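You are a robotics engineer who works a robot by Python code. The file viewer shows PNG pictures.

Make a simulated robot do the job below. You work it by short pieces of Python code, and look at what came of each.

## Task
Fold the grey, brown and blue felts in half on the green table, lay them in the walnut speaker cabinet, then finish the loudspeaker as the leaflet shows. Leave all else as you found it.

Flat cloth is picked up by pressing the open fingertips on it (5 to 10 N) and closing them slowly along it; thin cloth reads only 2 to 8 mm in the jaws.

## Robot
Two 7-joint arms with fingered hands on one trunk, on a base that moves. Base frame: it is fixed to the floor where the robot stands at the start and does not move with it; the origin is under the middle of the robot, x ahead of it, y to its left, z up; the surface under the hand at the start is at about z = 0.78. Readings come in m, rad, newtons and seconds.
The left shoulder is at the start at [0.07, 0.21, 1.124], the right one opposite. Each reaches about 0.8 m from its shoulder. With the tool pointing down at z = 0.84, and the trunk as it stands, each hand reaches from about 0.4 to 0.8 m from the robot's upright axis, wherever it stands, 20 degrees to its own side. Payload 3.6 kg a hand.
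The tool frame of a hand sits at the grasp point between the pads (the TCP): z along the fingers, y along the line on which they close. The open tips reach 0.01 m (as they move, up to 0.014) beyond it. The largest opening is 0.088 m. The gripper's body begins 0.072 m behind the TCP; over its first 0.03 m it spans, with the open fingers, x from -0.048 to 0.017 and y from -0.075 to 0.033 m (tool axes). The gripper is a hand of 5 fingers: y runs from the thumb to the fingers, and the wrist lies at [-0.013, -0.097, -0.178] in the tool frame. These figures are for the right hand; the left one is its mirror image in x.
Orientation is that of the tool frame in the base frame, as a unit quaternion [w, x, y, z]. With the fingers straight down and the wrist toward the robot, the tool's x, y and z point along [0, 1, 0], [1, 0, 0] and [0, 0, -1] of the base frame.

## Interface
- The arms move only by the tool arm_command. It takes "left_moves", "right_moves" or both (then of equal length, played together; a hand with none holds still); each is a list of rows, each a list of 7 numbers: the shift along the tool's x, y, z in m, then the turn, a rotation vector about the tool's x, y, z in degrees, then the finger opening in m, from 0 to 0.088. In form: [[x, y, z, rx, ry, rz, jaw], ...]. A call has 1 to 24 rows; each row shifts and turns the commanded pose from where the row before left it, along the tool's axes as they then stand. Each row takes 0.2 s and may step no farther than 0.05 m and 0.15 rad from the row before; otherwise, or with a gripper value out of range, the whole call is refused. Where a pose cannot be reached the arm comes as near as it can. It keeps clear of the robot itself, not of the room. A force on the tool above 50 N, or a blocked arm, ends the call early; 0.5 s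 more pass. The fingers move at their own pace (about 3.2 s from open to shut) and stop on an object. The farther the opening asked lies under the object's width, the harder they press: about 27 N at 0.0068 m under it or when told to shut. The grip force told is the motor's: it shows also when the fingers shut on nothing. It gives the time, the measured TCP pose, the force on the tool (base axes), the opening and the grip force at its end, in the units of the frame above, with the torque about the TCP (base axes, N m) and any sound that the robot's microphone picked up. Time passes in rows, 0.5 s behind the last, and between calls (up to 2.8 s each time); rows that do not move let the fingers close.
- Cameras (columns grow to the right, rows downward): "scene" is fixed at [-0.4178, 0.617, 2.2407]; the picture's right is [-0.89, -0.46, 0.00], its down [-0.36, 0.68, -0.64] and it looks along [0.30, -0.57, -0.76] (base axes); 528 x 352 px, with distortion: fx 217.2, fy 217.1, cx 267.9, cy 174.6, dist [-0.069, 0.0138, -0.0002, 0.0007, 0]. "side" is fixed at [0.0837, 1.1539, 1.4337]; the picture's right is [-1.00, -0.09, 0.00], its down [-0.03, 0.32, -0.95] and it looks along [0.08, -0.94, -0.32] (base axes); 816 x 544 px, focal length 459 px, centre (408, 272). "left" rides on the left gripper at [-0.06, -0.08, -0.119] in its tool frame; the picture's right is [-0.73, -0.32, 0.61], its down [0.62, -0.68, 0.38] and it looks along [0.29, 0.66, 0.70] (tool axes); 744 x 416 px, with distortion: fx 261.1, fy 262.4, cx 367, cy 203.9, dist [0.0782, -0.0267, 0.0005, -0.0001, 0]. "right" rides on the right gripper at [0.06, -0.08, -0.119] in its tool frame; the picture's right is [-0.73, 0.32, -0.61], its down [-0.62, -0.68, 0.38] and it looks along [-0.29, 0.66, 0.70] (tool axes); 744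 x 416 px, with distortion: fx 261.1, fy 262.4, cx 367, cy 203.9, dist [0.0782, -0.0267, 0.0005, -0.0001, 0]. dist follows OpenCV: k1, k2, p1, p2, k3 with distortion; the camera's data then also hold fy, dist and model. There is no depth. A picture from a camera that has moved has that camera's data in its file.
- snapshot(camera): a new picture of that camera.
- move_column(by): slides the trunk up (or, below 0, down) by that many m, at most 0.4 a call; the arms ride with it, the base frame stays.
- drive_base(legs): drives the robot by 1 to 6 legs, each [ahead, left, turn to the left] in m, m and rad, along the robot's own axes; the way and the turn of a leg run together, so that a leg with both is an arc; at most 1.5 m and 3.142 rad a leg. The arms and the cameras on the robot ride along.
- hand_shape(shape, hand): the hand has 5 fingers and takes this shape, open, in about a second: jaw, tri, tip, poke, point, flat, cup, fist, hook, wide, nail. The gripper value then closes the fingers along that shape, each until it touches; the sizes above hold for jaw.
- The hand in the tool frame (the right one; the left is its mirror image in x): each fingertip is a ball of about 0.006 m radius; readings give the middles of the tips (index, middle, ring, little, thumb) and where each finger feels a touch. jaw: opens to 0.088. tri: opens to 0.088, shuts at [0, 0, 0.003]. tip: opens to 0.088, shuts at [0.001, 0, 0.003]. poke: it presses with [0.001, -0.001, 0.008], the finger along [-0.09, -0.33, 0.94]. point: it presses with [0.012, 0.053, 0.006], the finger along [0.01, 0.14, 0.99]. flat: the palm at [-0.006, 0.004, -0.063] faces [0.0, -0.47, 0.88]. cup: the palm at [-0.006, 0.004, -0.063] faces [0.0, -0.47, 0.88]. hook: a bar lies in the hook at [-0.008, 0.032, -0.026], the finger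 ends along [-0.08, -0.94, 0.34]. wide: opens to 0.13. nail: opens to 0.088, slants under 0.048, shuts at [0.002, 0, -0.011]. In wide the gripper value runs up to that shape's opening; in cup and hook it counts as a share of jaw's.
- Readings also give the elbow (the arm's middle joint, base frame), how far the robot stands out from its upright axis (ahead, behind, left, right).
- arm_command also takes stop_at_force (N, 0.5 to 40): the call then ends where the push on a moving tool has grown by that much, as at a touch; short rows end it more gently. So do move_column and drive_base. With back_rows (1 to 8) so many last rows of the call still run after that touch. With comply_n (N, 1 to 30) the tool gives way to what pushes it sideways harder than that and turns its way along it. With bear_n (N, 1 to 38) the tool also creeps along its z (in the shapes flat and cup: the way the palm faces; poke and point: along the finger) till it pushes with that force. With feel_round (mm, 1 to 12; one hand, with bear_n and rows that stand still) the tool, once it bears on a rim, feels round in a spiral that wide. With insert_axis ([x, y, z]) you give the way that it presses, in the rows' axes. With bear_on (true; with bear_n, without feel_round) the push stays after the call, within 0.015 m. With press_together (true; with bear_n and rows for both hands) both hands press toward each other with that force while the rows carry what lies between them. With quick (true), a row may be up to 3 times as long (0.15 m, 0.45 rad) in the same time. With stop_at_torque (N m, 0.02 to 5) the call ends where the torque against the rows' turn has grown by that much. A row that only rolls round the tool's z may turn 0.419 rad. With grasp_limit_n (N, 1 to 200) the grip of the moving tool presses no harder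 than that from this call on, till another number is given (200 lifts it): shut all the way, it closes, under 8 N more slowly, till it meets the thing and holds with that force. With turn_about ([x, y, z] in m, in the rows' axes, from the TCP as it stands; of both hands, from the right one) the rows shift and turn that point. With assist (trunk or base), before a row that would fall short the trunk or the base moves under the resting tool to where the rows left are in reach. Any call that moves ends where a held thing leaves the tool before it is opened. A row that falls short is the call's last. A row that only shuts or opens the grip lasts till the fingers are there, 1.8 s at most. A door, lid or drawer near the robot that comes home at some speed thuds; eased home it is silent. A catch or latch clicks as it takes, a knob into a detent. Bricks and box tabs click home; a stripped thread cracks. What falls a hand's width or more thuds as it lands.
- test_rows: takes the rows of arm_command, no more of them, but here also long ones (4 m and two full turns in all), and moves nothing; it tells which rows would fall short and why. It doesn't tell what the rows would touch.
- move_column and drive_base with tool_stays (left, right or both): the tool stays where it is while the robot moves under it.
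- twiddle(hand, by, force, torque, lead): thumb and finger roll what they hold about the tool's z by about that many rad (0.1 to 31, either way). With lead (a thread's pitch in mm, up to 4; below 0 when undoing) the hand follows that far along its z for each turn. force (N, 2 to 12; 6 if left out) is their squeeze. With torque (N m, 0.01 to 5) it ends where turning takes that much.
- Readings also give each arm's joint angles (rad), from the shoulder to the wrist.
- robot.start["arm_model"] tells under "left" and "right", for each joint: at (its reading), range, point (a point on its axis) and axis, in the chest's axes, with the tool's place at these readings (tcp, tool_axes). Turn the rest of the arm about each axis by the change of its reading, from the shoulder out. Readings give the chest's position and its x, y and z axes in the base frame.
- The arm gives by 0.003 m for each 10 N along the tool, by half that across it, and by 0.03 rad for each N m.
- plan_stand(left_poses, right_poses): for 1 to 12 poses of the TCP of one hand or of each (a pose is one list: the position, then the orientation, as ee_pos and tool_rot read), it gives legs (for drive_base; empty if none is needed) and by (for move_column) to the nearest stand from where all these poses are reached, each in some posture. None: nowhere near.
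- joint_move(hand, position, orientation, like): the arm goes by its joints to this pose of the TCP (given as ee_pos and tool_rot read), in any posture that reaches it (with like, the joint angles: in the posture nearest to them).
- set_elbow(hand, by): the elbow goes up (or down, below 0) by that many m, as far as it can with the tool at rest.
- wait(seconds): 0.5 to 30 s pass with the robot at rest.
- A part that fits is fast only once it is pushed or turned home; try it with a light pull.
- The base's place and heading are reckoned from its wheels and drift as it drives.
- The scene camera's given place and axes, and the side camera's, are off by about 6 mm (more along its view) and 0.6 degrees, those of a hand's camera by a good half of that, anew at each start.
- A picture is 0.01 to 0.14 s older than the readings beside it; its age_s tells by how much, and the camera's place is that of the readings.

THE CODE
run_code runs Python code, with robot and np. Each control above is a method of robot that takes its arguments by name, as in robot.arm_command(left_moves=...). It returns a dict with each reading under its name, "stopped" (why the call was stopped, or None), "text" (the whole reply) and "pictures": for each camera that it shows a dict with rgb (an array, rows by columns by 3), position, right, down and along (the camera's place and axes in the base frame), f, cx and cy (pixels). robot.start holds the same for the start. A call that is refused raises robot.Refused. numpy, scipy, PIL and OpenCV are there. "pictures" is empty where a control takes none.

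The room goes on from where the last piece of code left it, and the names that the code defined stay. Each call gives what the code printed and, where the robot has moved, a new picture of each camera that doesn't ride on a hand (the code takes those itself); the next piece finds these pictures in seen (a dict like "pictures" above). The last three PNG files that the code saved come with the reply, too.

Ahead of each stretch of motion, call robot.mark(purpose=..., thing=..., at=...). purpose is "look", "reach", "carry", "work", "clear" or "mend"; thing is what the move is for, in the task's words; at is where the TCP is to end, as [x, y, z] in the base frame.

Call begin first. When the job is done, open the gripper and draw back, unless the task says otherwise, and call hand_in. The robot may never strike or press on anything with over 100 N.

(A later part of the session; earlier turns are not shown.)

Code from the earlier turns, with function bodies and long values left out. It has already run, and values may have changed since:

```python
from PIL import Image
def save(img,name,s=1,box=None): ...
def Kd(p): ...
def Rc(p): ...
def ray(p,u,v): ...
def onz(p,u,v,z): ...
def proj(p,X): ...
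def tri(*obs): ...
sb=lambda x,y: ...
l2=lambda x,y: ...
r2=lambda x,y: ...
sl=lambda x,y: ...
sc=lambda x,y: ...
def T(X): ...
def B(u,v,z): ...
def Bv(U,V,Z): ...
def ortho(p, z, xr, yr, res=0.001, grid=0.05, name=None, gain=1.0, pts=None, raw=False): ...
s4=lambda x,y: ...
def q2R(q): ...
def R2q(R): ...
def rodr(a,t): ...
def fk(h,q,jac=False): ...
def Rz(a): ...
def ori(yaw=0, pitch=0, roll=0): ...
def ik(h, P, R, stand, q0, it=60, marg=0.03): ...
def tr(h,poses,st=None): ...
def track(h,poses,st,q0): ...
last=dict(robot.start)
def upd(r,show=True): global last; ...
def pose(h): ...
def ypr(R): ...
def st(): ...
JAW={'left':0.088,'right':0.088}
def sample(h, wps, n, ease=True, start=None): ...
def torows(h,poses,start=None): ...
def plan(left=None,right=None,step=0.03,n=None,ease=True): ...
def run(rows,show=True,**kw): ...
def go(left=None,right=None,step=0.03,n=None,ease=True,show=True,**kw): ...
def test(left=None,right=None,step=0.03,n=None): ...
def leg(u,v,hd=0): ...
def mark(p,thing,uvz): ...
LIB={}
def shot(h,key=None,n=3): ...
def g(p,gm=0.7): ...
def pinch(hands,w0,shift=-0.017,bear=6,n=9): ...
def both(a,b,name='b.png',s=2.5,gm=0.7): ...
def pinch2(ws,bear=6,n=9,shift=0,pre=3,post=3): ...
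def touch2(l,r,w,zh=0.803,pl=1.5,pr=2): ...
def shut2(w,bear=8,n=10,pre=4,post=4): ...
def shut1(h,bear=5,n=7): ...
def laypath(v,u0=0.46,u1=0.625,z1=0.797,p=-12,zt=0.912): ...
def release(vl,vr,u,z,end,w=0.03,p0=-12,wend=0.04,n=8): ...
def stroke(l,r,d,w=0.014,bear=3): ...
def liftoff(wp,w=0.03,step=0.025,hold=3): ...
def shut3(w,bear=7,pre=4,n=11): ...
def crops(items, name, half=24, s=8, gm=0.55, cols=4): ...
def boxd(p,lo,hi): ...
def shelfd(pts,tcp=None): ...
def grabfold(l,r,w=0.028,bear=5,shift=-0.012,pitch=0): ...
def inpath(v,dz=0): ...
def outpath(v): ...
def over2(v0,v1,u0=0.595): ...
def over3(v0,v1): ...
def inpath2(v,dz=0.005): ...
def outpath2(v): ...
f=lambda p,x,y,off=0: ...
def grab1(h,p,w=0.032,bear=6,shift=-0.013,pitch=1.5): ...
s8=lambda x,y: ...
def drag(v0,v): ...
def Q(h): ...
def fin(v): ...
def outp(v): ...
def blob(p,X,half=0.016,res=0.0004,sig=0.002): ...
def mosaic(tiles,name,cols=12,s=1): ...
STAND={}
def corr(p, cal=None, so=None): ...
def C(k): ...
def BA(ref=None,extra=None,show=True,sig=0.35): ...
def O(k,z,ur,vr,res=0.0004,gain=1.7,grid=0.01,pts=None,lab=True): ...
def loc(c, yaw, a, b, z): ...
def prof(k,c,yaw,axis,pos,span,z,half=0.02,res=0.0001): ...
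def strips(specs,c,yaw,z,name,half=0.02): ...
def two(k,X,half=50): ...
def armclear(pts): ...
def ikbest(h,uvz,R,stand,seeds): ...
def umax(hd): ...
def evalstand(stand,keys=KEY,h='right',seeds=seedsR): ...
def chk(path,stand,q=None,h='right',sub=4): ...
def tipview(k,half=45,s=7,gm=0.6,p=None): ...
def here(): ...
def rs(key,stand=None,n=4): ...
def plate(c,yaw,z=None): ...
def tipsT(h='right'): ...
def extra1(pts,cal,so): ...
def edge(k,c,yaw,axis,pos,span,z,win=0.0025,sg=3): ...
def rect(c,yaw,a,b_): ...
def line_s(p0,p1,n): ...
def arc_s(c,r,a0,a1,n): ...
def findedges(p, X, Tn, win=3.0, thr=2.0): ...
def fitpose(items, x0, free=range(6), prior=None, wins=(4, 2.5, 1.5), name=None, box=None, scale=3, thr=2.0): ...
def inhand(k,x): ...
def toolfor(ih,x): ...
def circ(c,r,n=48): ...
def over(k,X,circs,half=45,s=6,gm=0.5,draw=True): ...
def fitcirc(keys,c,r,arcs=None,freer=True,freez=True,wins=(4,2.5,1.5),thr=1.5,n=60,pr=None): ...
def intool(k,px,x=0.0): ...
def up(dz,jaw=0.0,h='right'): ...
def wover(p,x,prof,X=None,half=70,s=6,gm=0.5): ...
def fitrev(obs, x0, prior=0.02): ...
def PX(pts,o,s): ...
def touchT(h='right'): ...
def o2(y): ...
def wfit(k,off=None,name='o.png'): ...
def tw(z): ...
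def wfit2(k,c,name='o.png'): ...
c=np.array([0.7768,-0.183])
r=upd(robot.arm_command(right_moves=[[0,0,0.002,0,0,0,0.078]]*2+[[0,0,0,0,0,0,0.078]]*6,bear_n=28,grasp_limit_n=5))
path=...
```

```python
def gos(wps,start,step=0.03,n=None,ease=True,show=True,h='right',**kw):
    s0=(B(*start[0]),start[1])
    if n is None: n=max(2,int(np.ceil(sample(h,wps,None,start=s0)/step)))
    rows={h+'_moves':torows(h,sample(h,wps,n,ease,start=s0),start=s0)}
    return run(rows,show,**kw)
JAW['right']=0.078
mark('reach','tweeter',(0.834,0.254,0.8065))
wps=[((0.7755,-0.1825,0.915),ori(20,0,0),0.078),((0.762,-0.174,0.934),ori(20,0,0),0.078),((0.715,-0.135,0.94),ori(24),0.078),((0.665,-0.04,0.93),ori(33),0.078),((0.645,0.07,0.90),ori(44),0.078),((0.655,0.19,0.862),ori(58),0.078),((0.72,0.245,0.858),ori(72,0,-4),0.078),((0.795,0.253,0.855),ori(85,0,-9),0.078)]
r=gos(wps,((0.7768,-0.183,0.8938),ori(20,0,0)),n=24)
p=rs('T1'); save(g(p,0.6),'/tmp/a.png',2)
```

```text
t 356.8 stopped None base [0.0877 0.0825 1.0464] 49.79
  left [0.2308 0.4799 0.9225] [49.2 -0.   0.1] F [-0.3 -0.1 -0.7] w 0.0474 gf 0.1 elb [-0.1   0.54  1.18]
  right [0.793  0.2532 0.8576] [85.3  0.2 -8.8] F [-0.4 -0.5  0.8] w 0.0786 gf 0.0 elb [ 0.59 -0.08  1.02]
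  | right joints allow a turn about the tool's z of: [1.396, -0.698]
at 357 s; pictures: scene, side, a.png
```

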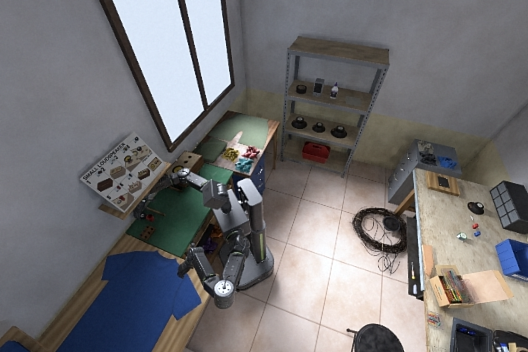

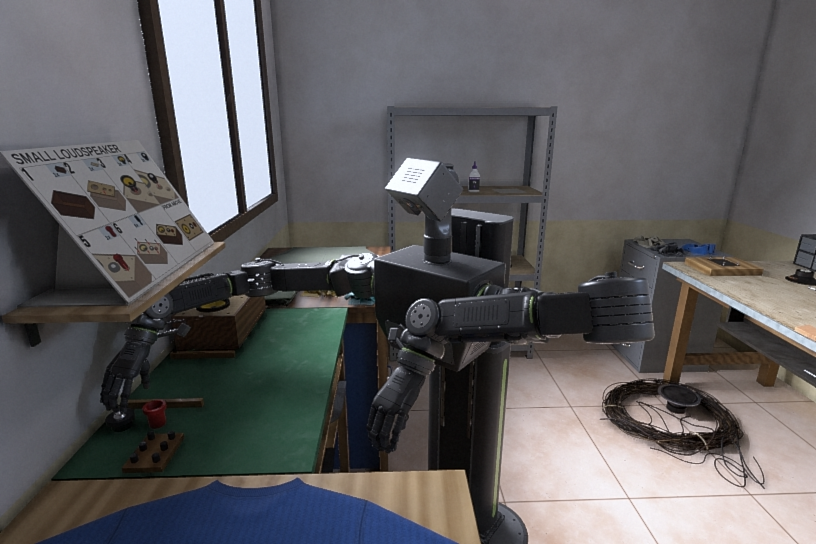

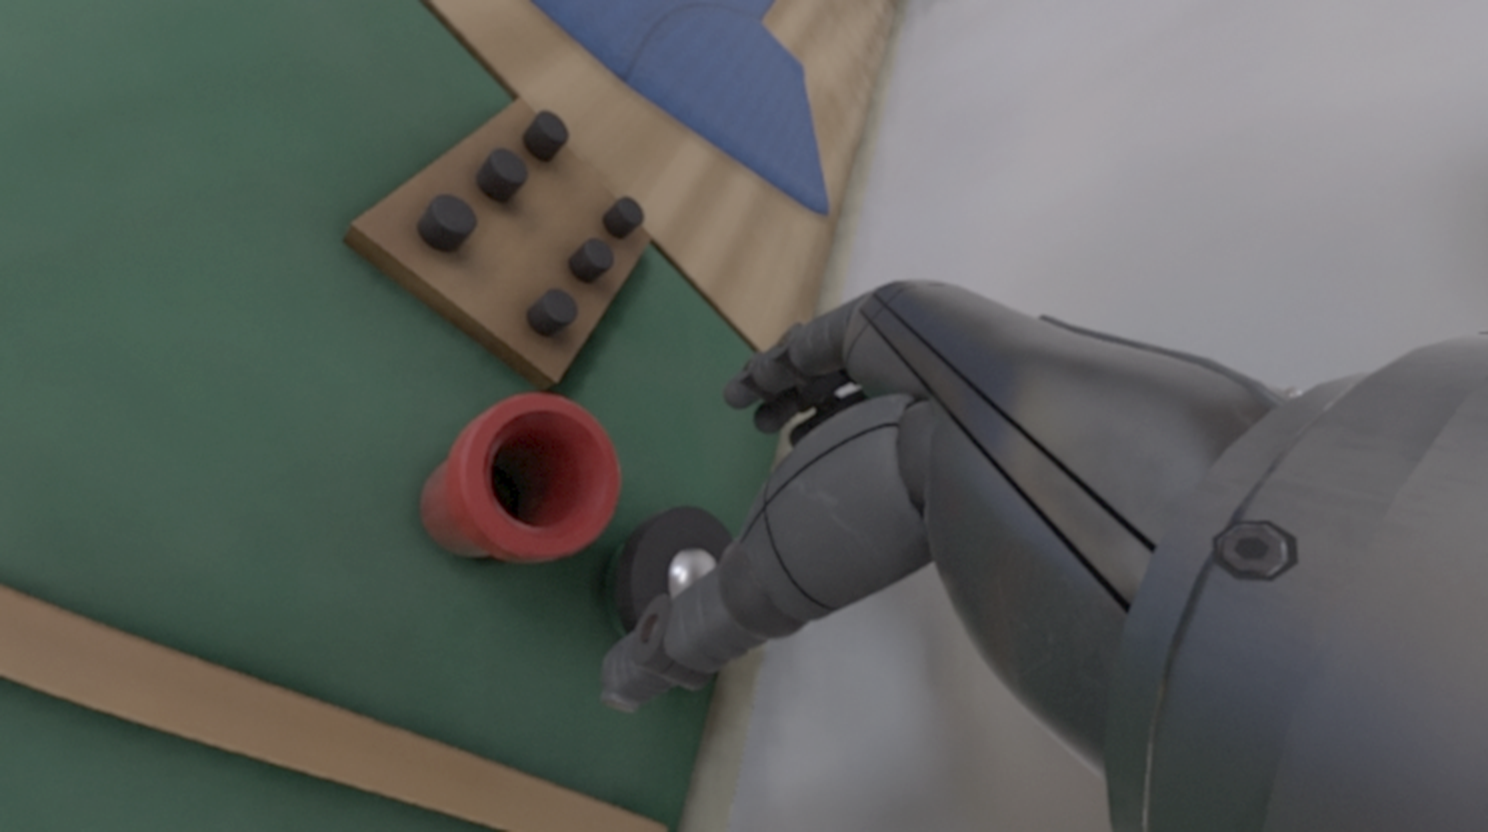

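```python
ks=[k for k in LIB if STAND.get(k)=='s7']; print([(k,T(LIB[k]['position']).round(2).tolist()) for k in ks])
tw=[((0.834,0.254,0.808),0.027),((0.834,0.254,0.799),0.027),((0.834,0.254,0.781),0.02)]
a=over('T1',(0.834,0.254,0.80),tw,half=50,s=7,gm=0.45)
b=over('T1',(0.7583,0.246,0.82),[((0.7583,0.246,0.830),0.023),((0.7583,0.246,0.821),0.023),((0.7583,0.246,0.781),0.0165)],half=70,s=5,gm=0.5)
Image.fromarray(np.hstack([a,b])).save('/tmp/a.png')
pins=[(u,v,0.0066) for u in (0.6947,0.737) for v in (0.313,0.347,0.3815)]
Image.fromarray(O('T1',0.805,(0.66,0.78),(0.28,0.42),0.00015,pts=pins)).save('/tmp/b.png')
```

```text
[('RH', [0.53, -0.01, 1.05]), ('RI', [0.72, 0.18, 0.95]), ('RJ', [0.75, 0.26, 0.94]), ('RK', [0.75, 0.26, 0.93]), ('RL', [0.75, 0.27, 0.93]), ('RM', [0.75, 0.26, 0.93]), ('RN', [0.75, 0.26, 0.95]), ('RO', [0.75, 0.26, 0.95]), ('RP', [0.75, 0.26, 0.93]), ('RQ', [0.75, 0.26, 0.94]), ('RR', [0.72, 0.26, 0.96]), ('RS', [0.68, 0.29, 0.94]), ('RT', [0.68, 0.29, 0.92]), ('RU', [0.68, 0.29, 0.94]), ('RV', [0.66, 0.28, 0.93]), ('RX', [0.64, 0.29, 0.93]), ('RY', [0.73, 0.26, 0.97]), ('RZ', [0.73, 0.25, 0.94]), ('Ra', [0.74, 0.25, 0.95]), ('Rb2', [0.74, 0.25, 0.95]), ('Rc2', [0.56, 0.15, 0.98]), ('Rd2', [0.67, -0.18, 1.07]), ('Re2', [0.68, -0.17, 1.03]), ('Rf2', [0.68, -0.17, 1.02]), ('Rg2', [0.68, -0.17, 1.04]), ('W9', [0.68, -0.17, 1.04]), ('W10', [0.68, -0.16, 1.02]), ('T1', [0.71, 0.18, 0.97])]
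at 357 s; pictures: a.png, b.png
```

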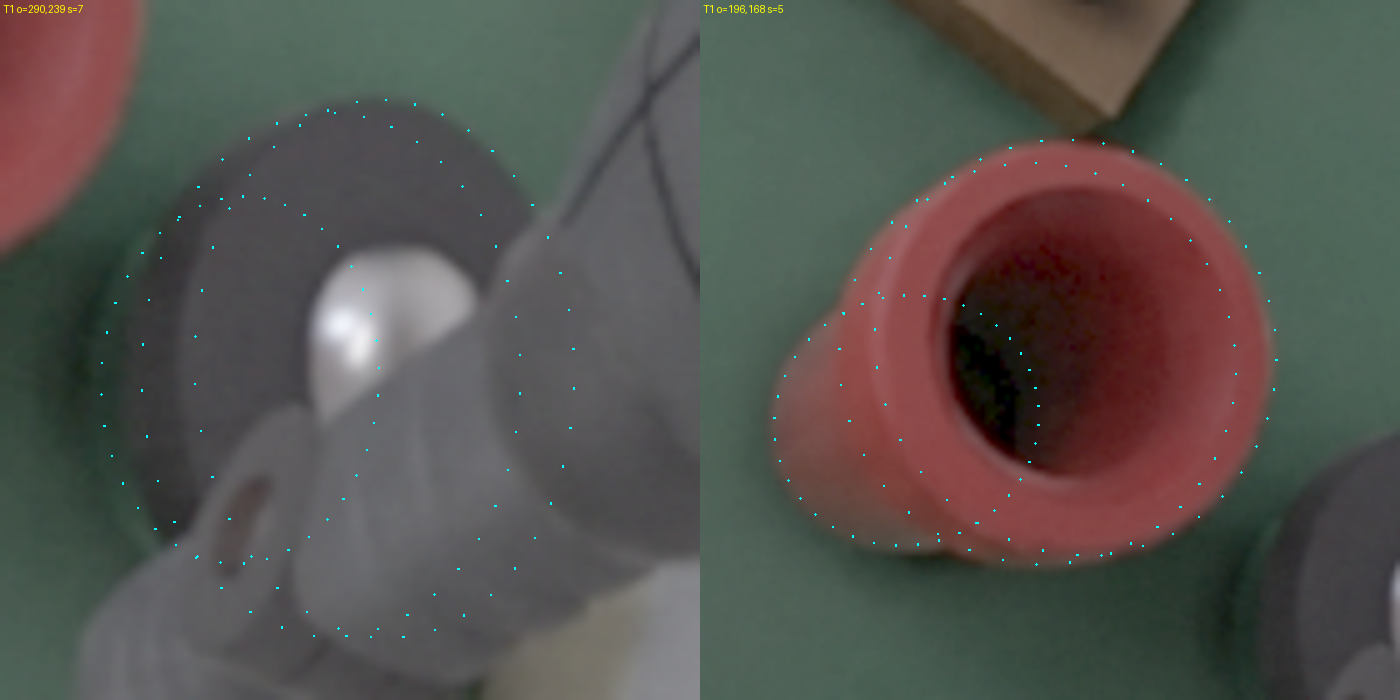

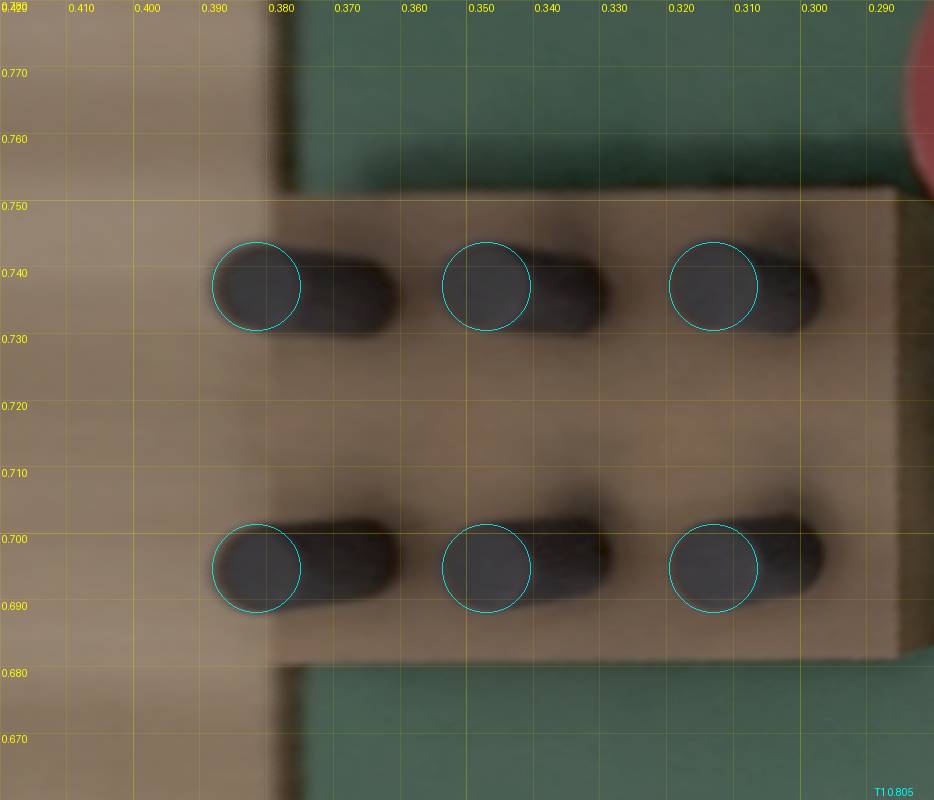

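```python
tw=[((0.833,0.254,0.808),0.0275),((0.833,0.254,0.799),0.0275)]
tl=[]
for k in ['RI','RJ','RR','RY','RZ','RX','Rc2','T1']:
    q=proj(C(k),B(0.834,0.254,0.80)); print(k,q.round(0))
    tl.append(over(k,(0.834,0.254,0.80),tw,half=55,s=4,gm=0.4))
mosaic(tl,'/tmp/a.png',4)
```

```text
RI [342. 302.]
RJ [225. 436.]
RR [303. 405.]
RY [343. 482.]
RZ [374. 467.]
RX [436. 347.]
Rc2 [454. 244.]
T1 [340. 290.]
at 357 s; pictures: a.png
```

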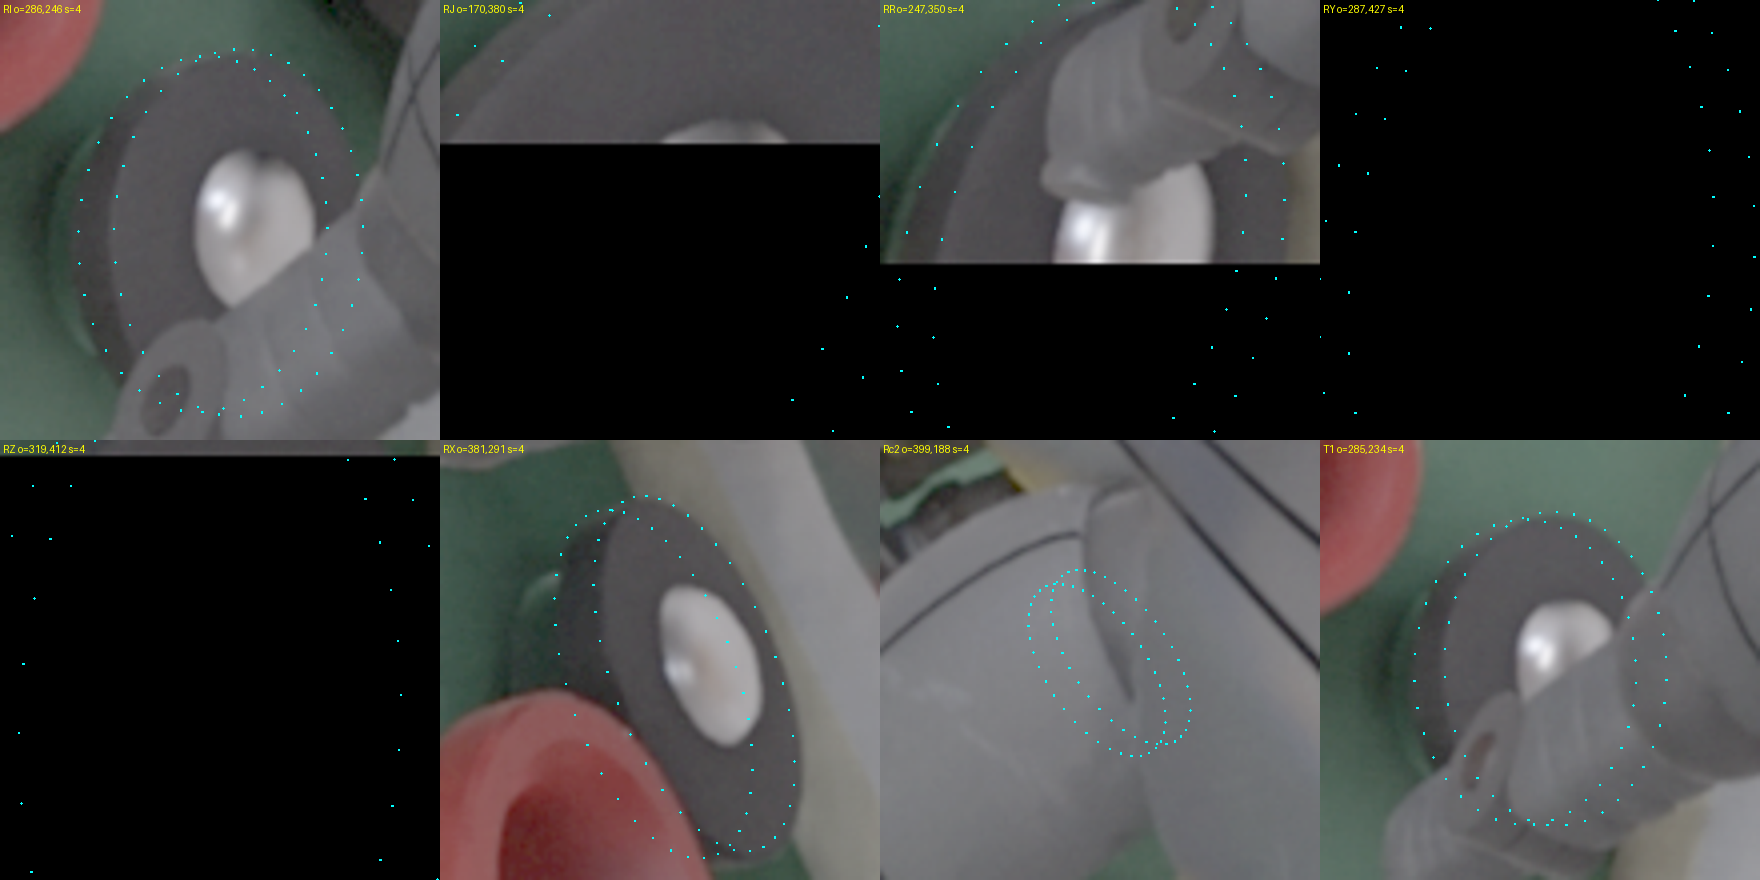

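```python
x=fitcirc(['RI','RX','T1','RR'],(0.833,0.253,0.808),0.0275,arcs=[(20,220),(0,355),(20,200),(100,200)],wins=(3,2,1.5),thr=1.0)
xt=x
x2=fitcirc(['RI','RX','T1'],(x[0],x[1],0.7985),x[3],arcs=[(160,220),(110,150),(160,215)],wins=(3,2,1.5),thr=1.0,freer=False)
xp=fitcirc(['RI','RX','T1','Rc2'],(0.7583,0.246,0.830),0.023,wins=(3,2,1.5))
tl=[over(k,(0.834,0.254,0.80),[(x[:3],x[3]),((x[0],x[1],x[2]-0.01),x[3]),((x[0],x[1],0.781),0.0205)],half=55,s=5,gm=0.35) for k in ['RI','RX','T1']]
mosaic(tl,'/tmp/a.png',3)
```

```text
circle [0.8328 0.2524 0.8089 0.0278] n 212 med 0.28
circle [0.8333 0.2524 0.7986 0.0278] n 183 med 0.23
circle [0.7584 0.2461 0.8285 0.0231] n 163 med 0.2
at 357 s; pictures: a.png
```

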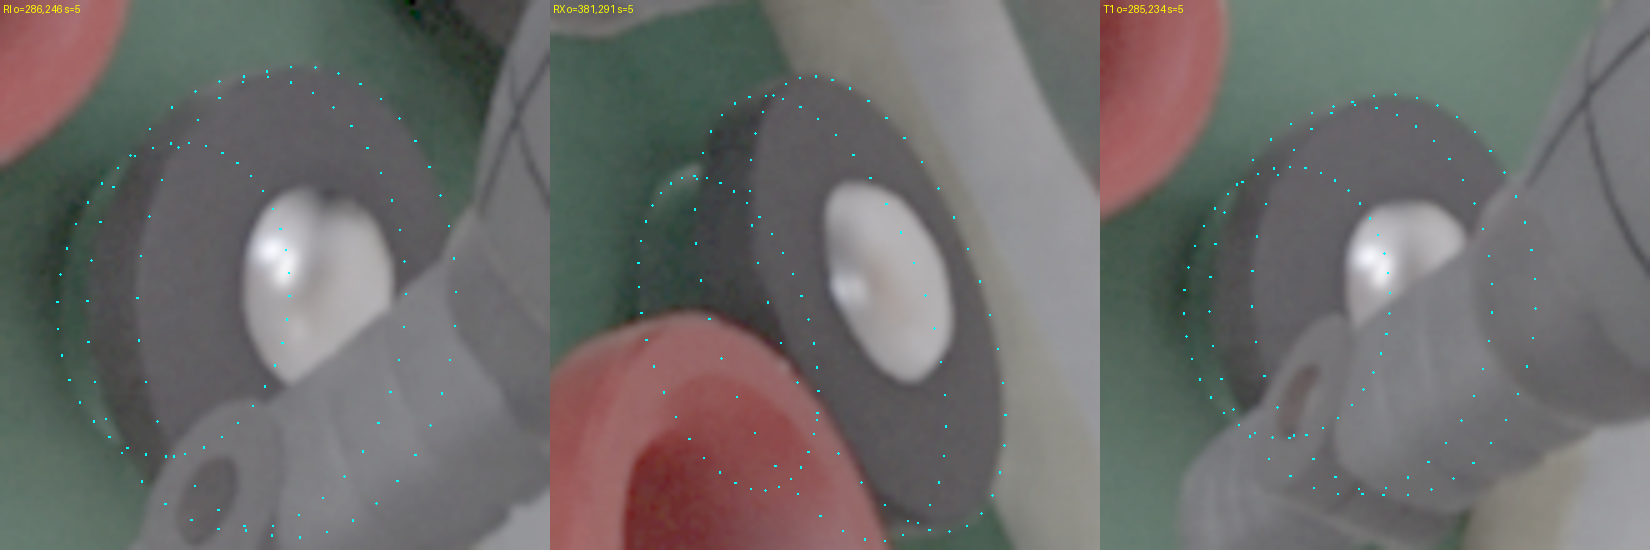

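```python
r=upd(robot.hand_shape(shape='tri',hand='right'),False); JAW['right']=0.088
print(last['right_fingertips'])
r=go(right=[((0.822,0.2527,0.845),ori(89,0,-9),0.078),((0.8325,0.2527,0.824),ori(90,0,-9),0.072)],n=8,stop_at_force=8)
print(last['right_fingertips']); print(tipsT().round(4))
p=rs('T2'); Image.fromarray(over('T2',(0.833,0.2527,0.81),[((0.833,0.2527,0.809),0.0276),((0.833,0.2527,0.799),0.0276)],half=90,s=5,gm=0.45)).save('/tmp/a.png')
```

```text
[[0.0072, 0.0479, 0.0034], [-0.0072, 0.0493, 0.0034], [-0.0206, -0.0057, -0.0433], [-0.0311, -0.0085, -0.0474], [-0.0002, -0.05, 0.0008]]
t 360.4 stopped None base [0.0877 0.0825 1.0464] 49.79
  left [0.2309 0.4798 0.9224] [49.2 -0.   0.1] F [-0.  -0.1 -0.5] w 0.0474 gf 0.1 elb [-0.1   0.54  1.18]
  right [0.8324 0.2524 0.824 ] [89.7  0.  -9. ] F [ 0.1 -0.1  0.9] w 0.0715 gf 0.0 elb [ 0.59 -0.04  1.  ]
  | right joints allow a turn about the tool's z of: [1.745, -0.349]
[[0.0074, 0.0417, 0.0026], [-0.0078, 0.0427, 0.0028], [-0.0204, -0.0066, -0.0457], [-0.0313, -0.0066, -0.0522], [0.0002, -0.042, 0.0033]]
[[0.8257 0.2941 0.8203]
 [0.8407 0.295  0.8225]
 [0.8454 0.2456 0.8723]
 [0.8551 0.2456 0.8804]
 [0.8325 0.2104 0.8207]]
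at 360 s; pictures: scene, side, a.png
```

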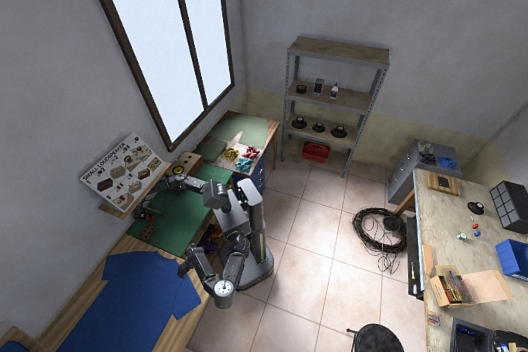

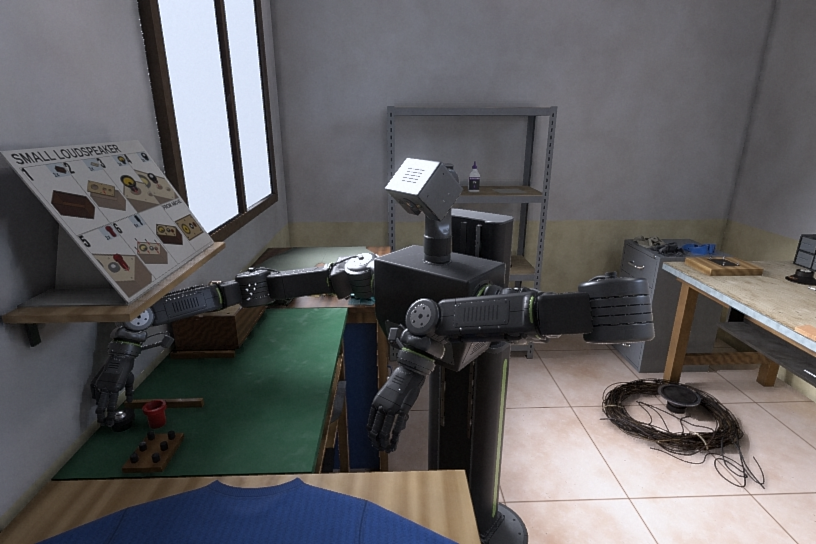

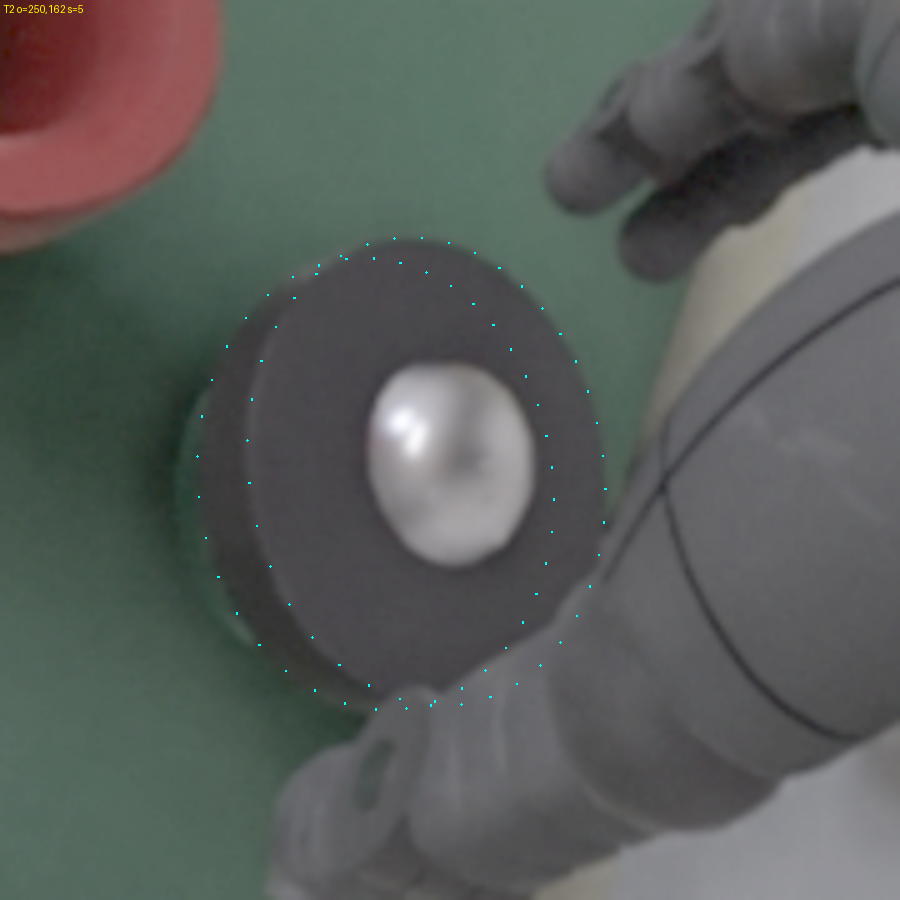

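```python
r=go(right=[((0.8326,0.2527,0.807),ori(90,0,-8),0.068)],n=3,show=False)
r=upd(robot.arm_command(right_moves=[[0,0,0,0,0,0,0.04]]*3,grasp_limit_n=14)); JAW['right']=0.04
print(tipsT().round(4)); print(touchT())
p=rs('T3'); Image.fromarray(over('T3',(0.833,0.2527,0.81),[((0.833,0.2527,0.809),0.0276),((0.833,0.2527,0.799),0.0276)],half=90,s=5,gm=0.45)).save('/tmp/a.png')
```

```text
t 363.3 stopped None base [0.0877 0.0825 1.0464] 49.79
  left [0.2308 0.4801 0.9223] [49.2 -0.   0.1] F [-0.3 -0.1 -0.9] w 0.0474 gf 0.2 elb [-0.1   0.54  1.18]
  right [0.8333 0.253  0.8073] [90.2 -0.2 -8.5] F [0.3 0.5 0.8] w 0.0478 gf 14.2 elb [ 0.59 -0.03  1.  ]
  | left_mean force: [-0.21, -0.11, -0.63]
  | right_mean force: [0.16, 0.45, 0.83]
  | right_touch: [[0.0077, 0.0279, 0.0046], [-0.0073, 0.027, 0.0029], -, -, [0.0017, -0.0267, 0.0026]]
  | right joints allow a turn about the tool's z of: [1.745, -0.349]
[[0.826  0.2847 0.8032]
 [0.8399 0.2838 0.8049]
 [0.8465 0.2466 0.8623]
 [0.8545 0.2464 0.8691]
 [0.8332 0.222  0.8046]]
[[0.8262, 0.2809, 0.8015], [0.8408, 0.2801, 0.8054], None, None, [0.8321, 0.2263, 0.8046]]
at 363 s; pictures: scene, side, a.png
```

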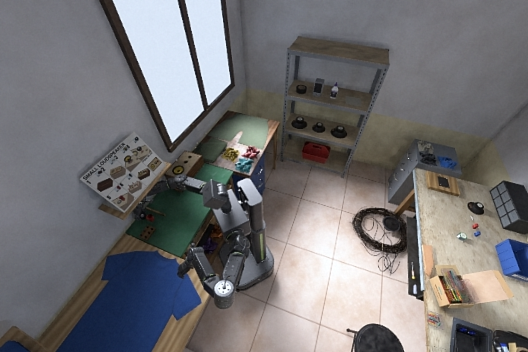

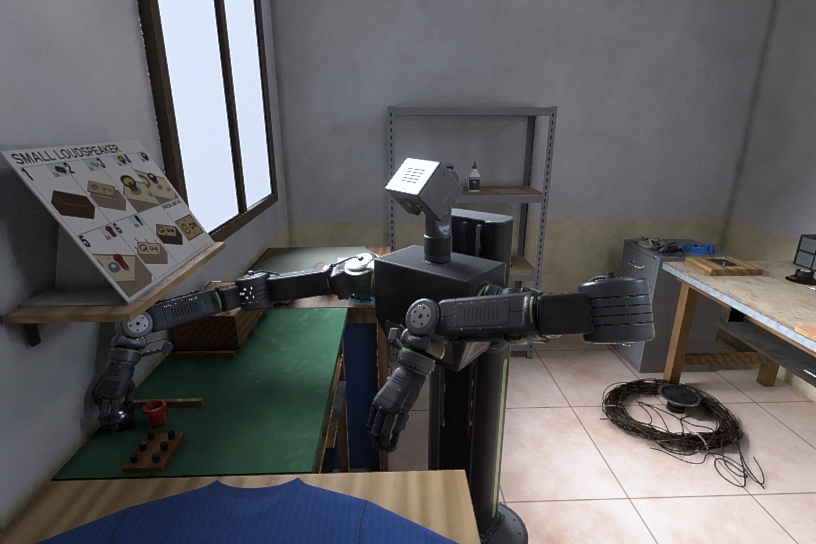

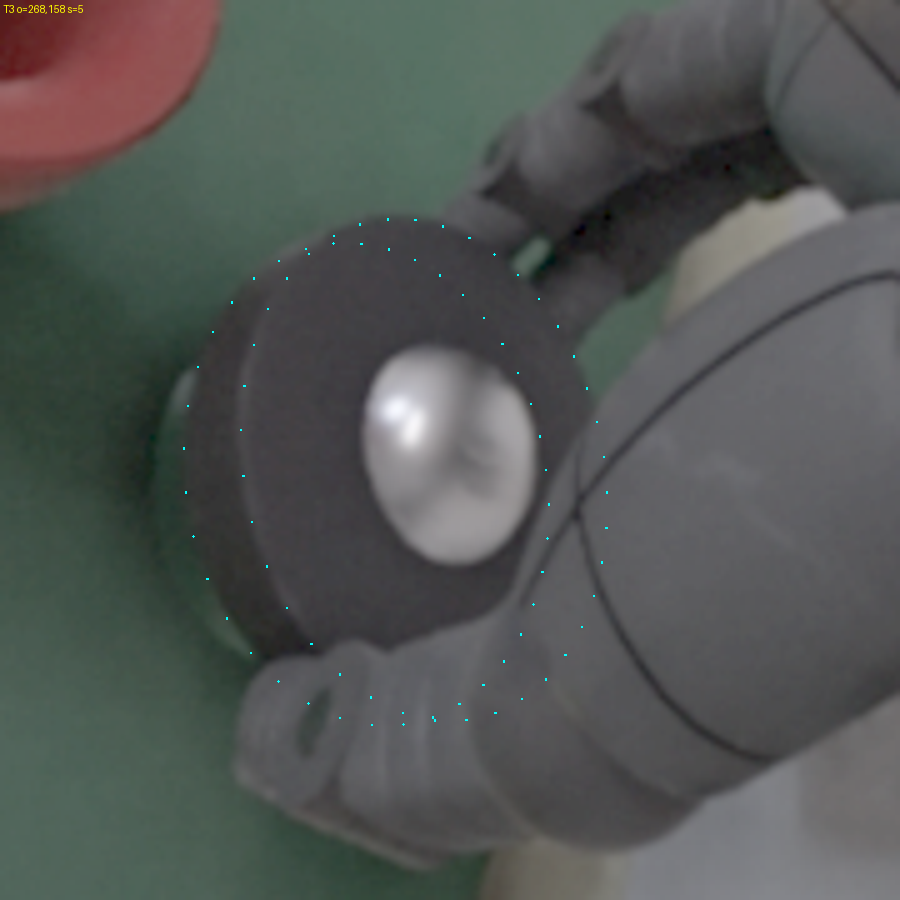

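```python
x=fitcirc(['T3'],(0.833,0.2527,0.809),0.0276,arcs=[(20,215)],freez=False,freer=False,wins=(3,2,1.5),thr=1.0)
Pg,Rg=pose('right'); tw_in=(Rg.T@(B(x[0],x[1],0.809)-Pg), Rg.T@np.array([0,0,1.])); print(tw_in)
ro=-8.5
path=[((0.833,0.253,0.807),ori(90,0,ro)),((0.830,0.247,0.835),ori(88,0,ro)),((0.80,0.195,0.852),ori(75,0,ro)),((0.73,0.15,0.856),ori(60,0,ro)),((0.665,0.09,0.875),ori(47,0,ro)),((0.655,0.02,0.915),ori(38,0,ro)),((0.665,-0.06,0.945),ori(30,0,ro)),((0.72,-0.18,0.952),ori(20,0,ro)),((0.7778,-0.2913,0.93),ori(10,0,ro)),((0.7778,-0.2913,0.897),ori(10,0,ro))]
q=chk(path,here())
```

```text
circle [0.8325 0.253  0.809  0.0276] n 56 med 0.24
(array([ 0.0006, -0.0001, -0.0018]), array([-0.1477, -0.0035, -0.989 ]))
[0.833 0.253 0.807] err 0.1 q [ 1.21  1.03 -1.15  0.98  1.77 -1.02 -0.95] elb [ 0.59 -0.03  0.99] wall 0.057
[0.83  0.247 0.835] err 0.1 q [ 1.25  1.08 -1.16  1.07  1.74 -1.05 -0.85] elb [ 0.59 -0.04  1.01] wall 0.063
[0.8   0.195 0.852] err 0.0 q [ 1.21  1.35 -1.19  1.47  1.6  -0.94 -0.42] elb [ 0.57 -0.12  1.02] shelf 0.068
[0.73  0.15  0.856] err 0.0 q [ 1.17  1.62 -1.23  1.94  1.3  -0.9   0.2 ] elb [ 0.54 -0.19  1.05] shelf 0.065
[0.665 0.09  0.875] err 0.0 q [ 1.19  1.89 -1.24  2.29  1.16 -0.97  0.59] elb [ 0.48 -0.24  1.08] shelf 0.098
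[0.655 0.02  0.915] err 0.0 q [ 1.24  2.14 -1.19  2.35  1.31 -1.01  0.54] elb [ 0.42 -0.28  1.1 ] shelf 0.09
[ 0.665 -0.06   0.945] err 0.0 q [ 1.29  2.33 -1.18  2.26  1.47 -1.02  0.37] elb [ 0.36 -0.29  1.11] shelf 0.072
[ 0.72  -0.18   0.952] err 0.0 q [ 1.31  2.36 -1.26  1.89  1.58 -1.    0.1 ] elb [ 0.35 -0.3   1.11] shelf 0.112
[ 0.778 -0.291  0.93 ] err 0.0 q [ 1.34  2.22 -1.36  1.42  1.63 -0.96 -0.12] elb [ 0.39 -0.29  1.09] wall 0.169
[ 0.778 -0.291  0.897] err 0.1 q [ 1.38  2.22 -1.47  1.44  1.61 -0.88 -0.1 ] elb [ 0.39 -0.29  1.08] cab 0.142
at 363 s; pictures: none, as the robot has not moved
```

```python
mark('carry','tweeter',(0.7778,-0.2913,0.897))
wps=[((0.8325,0.252,0.825),ori(90,0,ro),0.04)]+[(X,R,0.04) for X,R in path[2:8]]+[((0.768,-0.275,0.940),ori(12,0,ro),0.04),((0.7778,-0.2913,0.925),ori(10,0,ro),0.04)]
r=go(right=wps,n=30)
print(touchT())
p=rs('T4'); save(g(p,0.6),'/tmp/a.png',2)
```

```text
t 371.4 stopped None base [0.0877 0.0825 1.0466] 49.79
  left [0.2309 0.4796 0.9225] [49.2 -0.   0.1] F [-0.4 -0.1 -0.1] w 0.0474 gf 0.1 elb [-0.1   0.54  1.18]
  right [ 0.7795 -0.2926  0.9224] [10.3 -0.2 -8.3] F [ 0.   0.  -0.5] w 0.0474 gf 14.1 elb [ 0.39 -0.29  1.08]
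  | right_touch: [[0.0067, 0.0283, 0.0038], [-0.0062, 0.0272, 0.003], -, -, [0.002, -0.027, 0.003]]
  | right joints allow a turn about the tool's z of: [2.269, -0.873]
[[0.8062, -0.2815, 0.9176], [0.8074, -0.2942, 0.9202], None, None, [0.7527, -0.2959, 0.9192]]
at 371 s; pictures: scene, side, a.png
```

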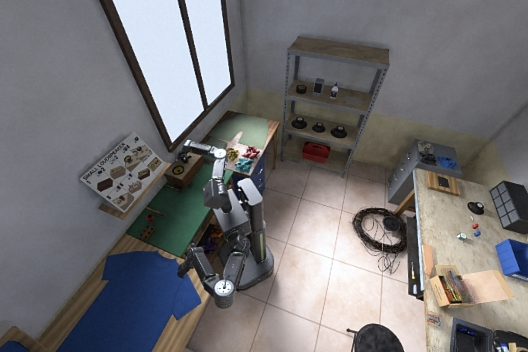

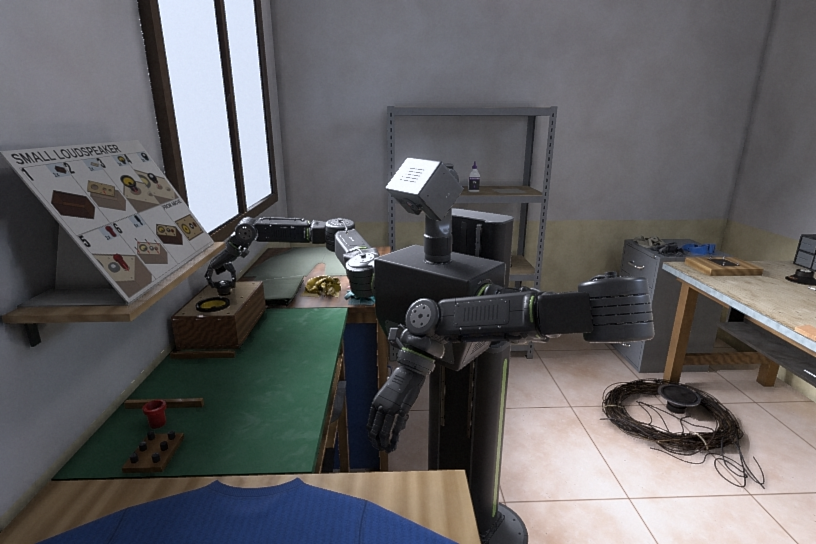

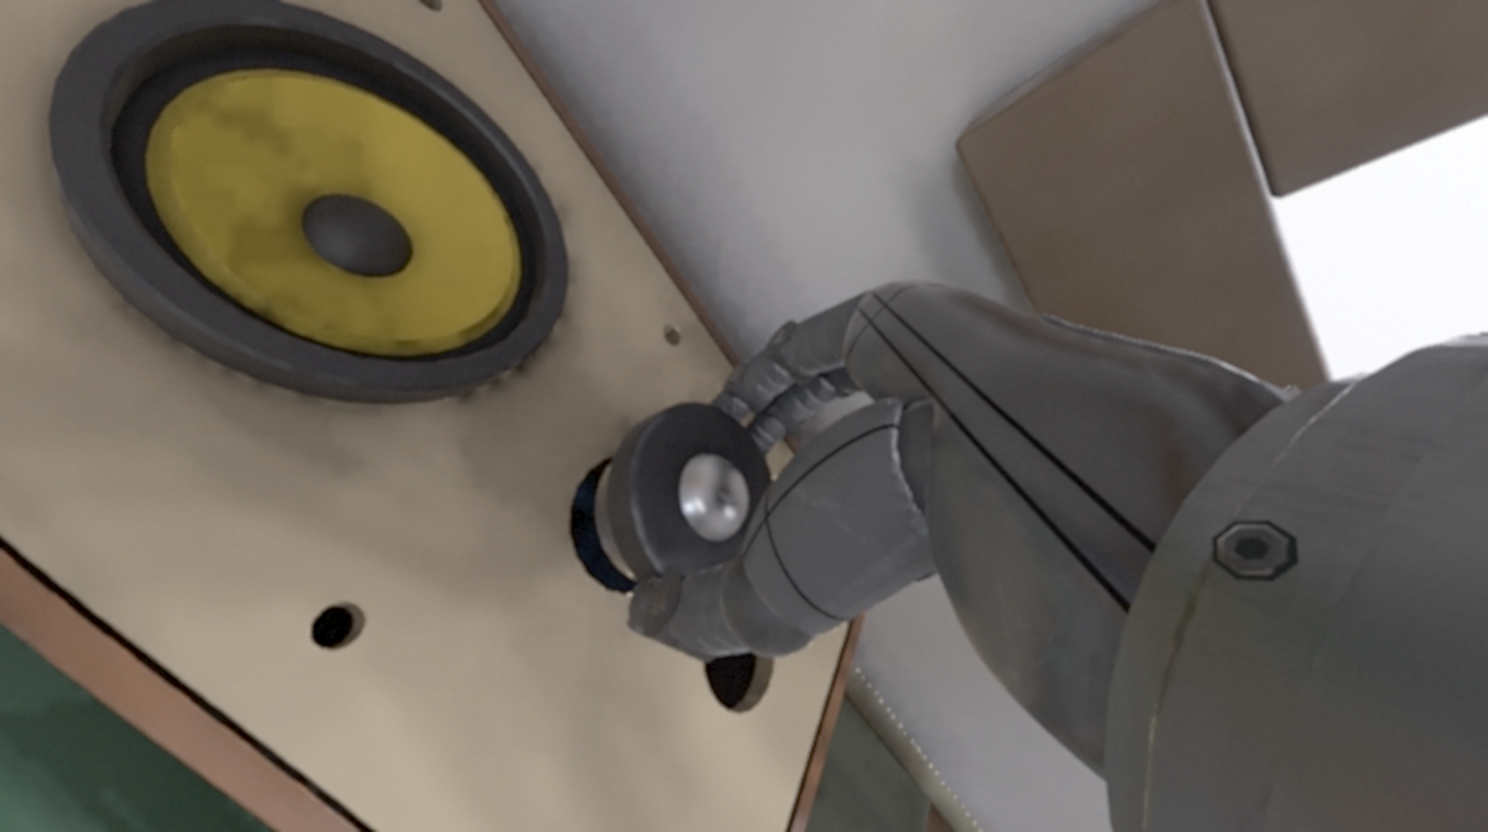

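```python
P_,R_=pose('right'); ctop=T(P_+R_@tw_in[0]); ax=T(R_@tw_in[1]); print(ctop,ax)
S=arc_s((0,0,0),0.0276,-60,130,50)+arc_s((0,0,-0.01),0.0276,70,140,20)
x=fitpose([(C('T4'),S)],np.r_[ctop,0,0,0],free=[0,1,2,3,4],prior=[0.002,0.002,0.002,0.05,0.05,1],wins=(3,2,1.5),thr=1.0)
h=fitcirc(['T4'],(0.7778,-0.2913,0.888),0.021,arcs=[(70,200)],freez=False,freer=False)
hp=[fitcirc(['T4'],(u,v,0.888),0.004,freez=False,wins=(3,2,1.5)) for u,v in [(0.712,-0.255),(0.8437,-0.255)]]
a=over('T4',(0.7778,-0.2913,0.91),[(ctop,0.0276),(ctop+0.01*-ax,0.0276),(ctop-0.028*ax,0.0203),((0.7778,-0.2913,0.888),0.021)],half=65,s=7,gm=0.5)
b=over('T4',(0.7778,-0.2913,0.91),[],half=65,s=7,gm=0.5)
Image.fromarray(np.hstack([a,b])).save('/tmp/a.png')
```

```text
[ 0.7793 -0.2918  0.9241] [ 0.0007 -0.0041  1.    ]
pose [ 0.7801 -0.291   0.9244] [-0.69 -0.15  0.  ] sd mm [0.54 0.18 0.67] [0.36 0.5  0.  ] n 67 med px 0.12
circle [ 0.7775 -0.2905  0.888   0.021 ] n 62 med 0.19
circle [ 0.712  -0.255   0.888   0.0044] n 63 med 0.1
circle [ 0.8439 -0.2548  0.888   0.0041] n 63 med 0.11
at 371 s; pictures: a.png
```

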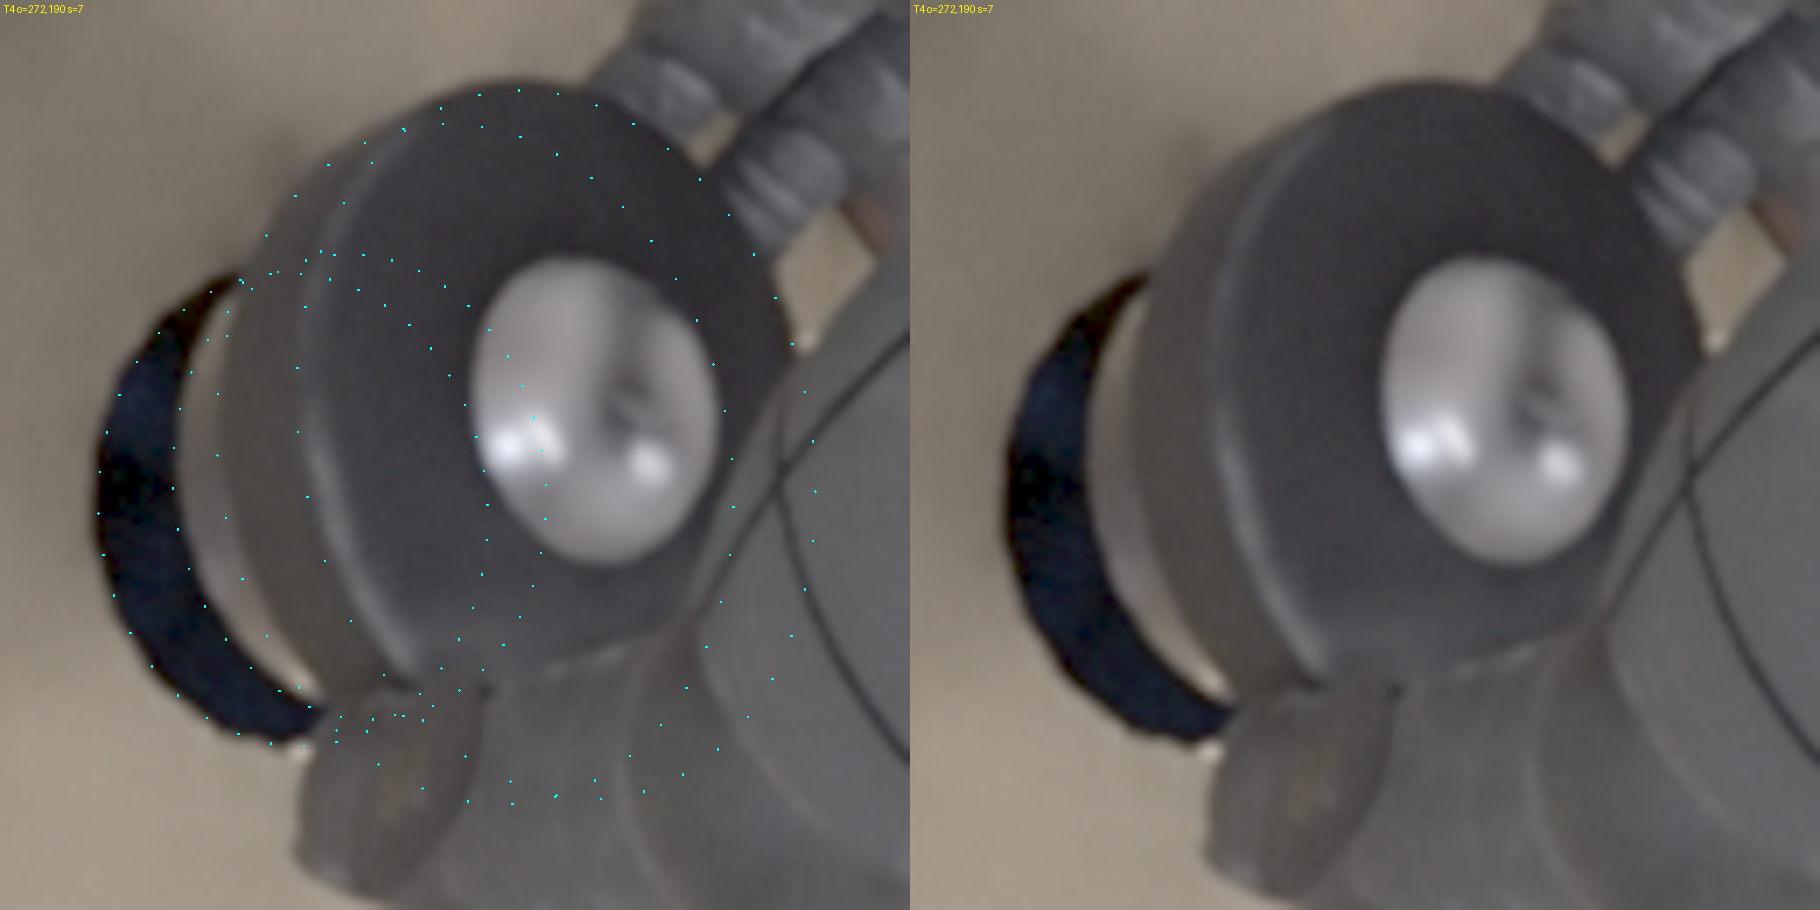

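```python
r=go(right=[((0.7773,-0.2925,0.917),ori(10,0,-8.3),0.04),((0.7773,-0.2925,0.910),ori(10,0,-8.3),0.04),((0.7773,-0.2925,0.893),ori(10,0,-8.3),0.04)],n=8,ease=False,stop_at_force=5)
print(touchT())
p=rs('T5'); Image.fromarray(over('T5',(0.7778,-0.2913,0.895),[((0.7778,-0.291,0.888),0.0276),((0.7778,-0.291,0.898),0.0276)],half=75,s=6,gm=0.5)).save('/tmp/a.png')
```

```text
t 373.7 stopped stopped in row 8 (right hand): the force on the tool changed by as much as was asked; the commanded pose now lies on the row's line, as far along as the tool got base [0.0877 0.0825 1.0466] 49.79
  left [0.2308 0.4795 0.9224] [49.2  0.   0.3] F [-0.4  0.2  0.3] w 0.0474 gf 0.1 elb [-0.1   0.54  1.18]
  right [ 0.7766 -0.2928  0.9002] [ 9.8 -0.1 -8.2] F [-0.  -0.3  0.8] w 0.0467 gf 13.4 elb [ 0.39 -0.29  1.08]
  | right_touch: [[0.0082, 0.0285, 0.0054], [-0.0073, 0.0269, 0.0034], -, -, [0.0019, -0.0267, 0.003]]
  | right joints allow a turn about the tool's z of: [2.443, -0.873]
  | stopped in row 8 (right hand): the force on the tool changed by as much as was asked; the commanded pose now lies on the row's line, as far along as the tool got
[[0.8034, -0.2808, 0.8937], [0.8044, -0.2959, 0.8978], None, None, [0.75, -0.2959, 0.897]]
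at 374 s; pictures: scene, side, a.png
```

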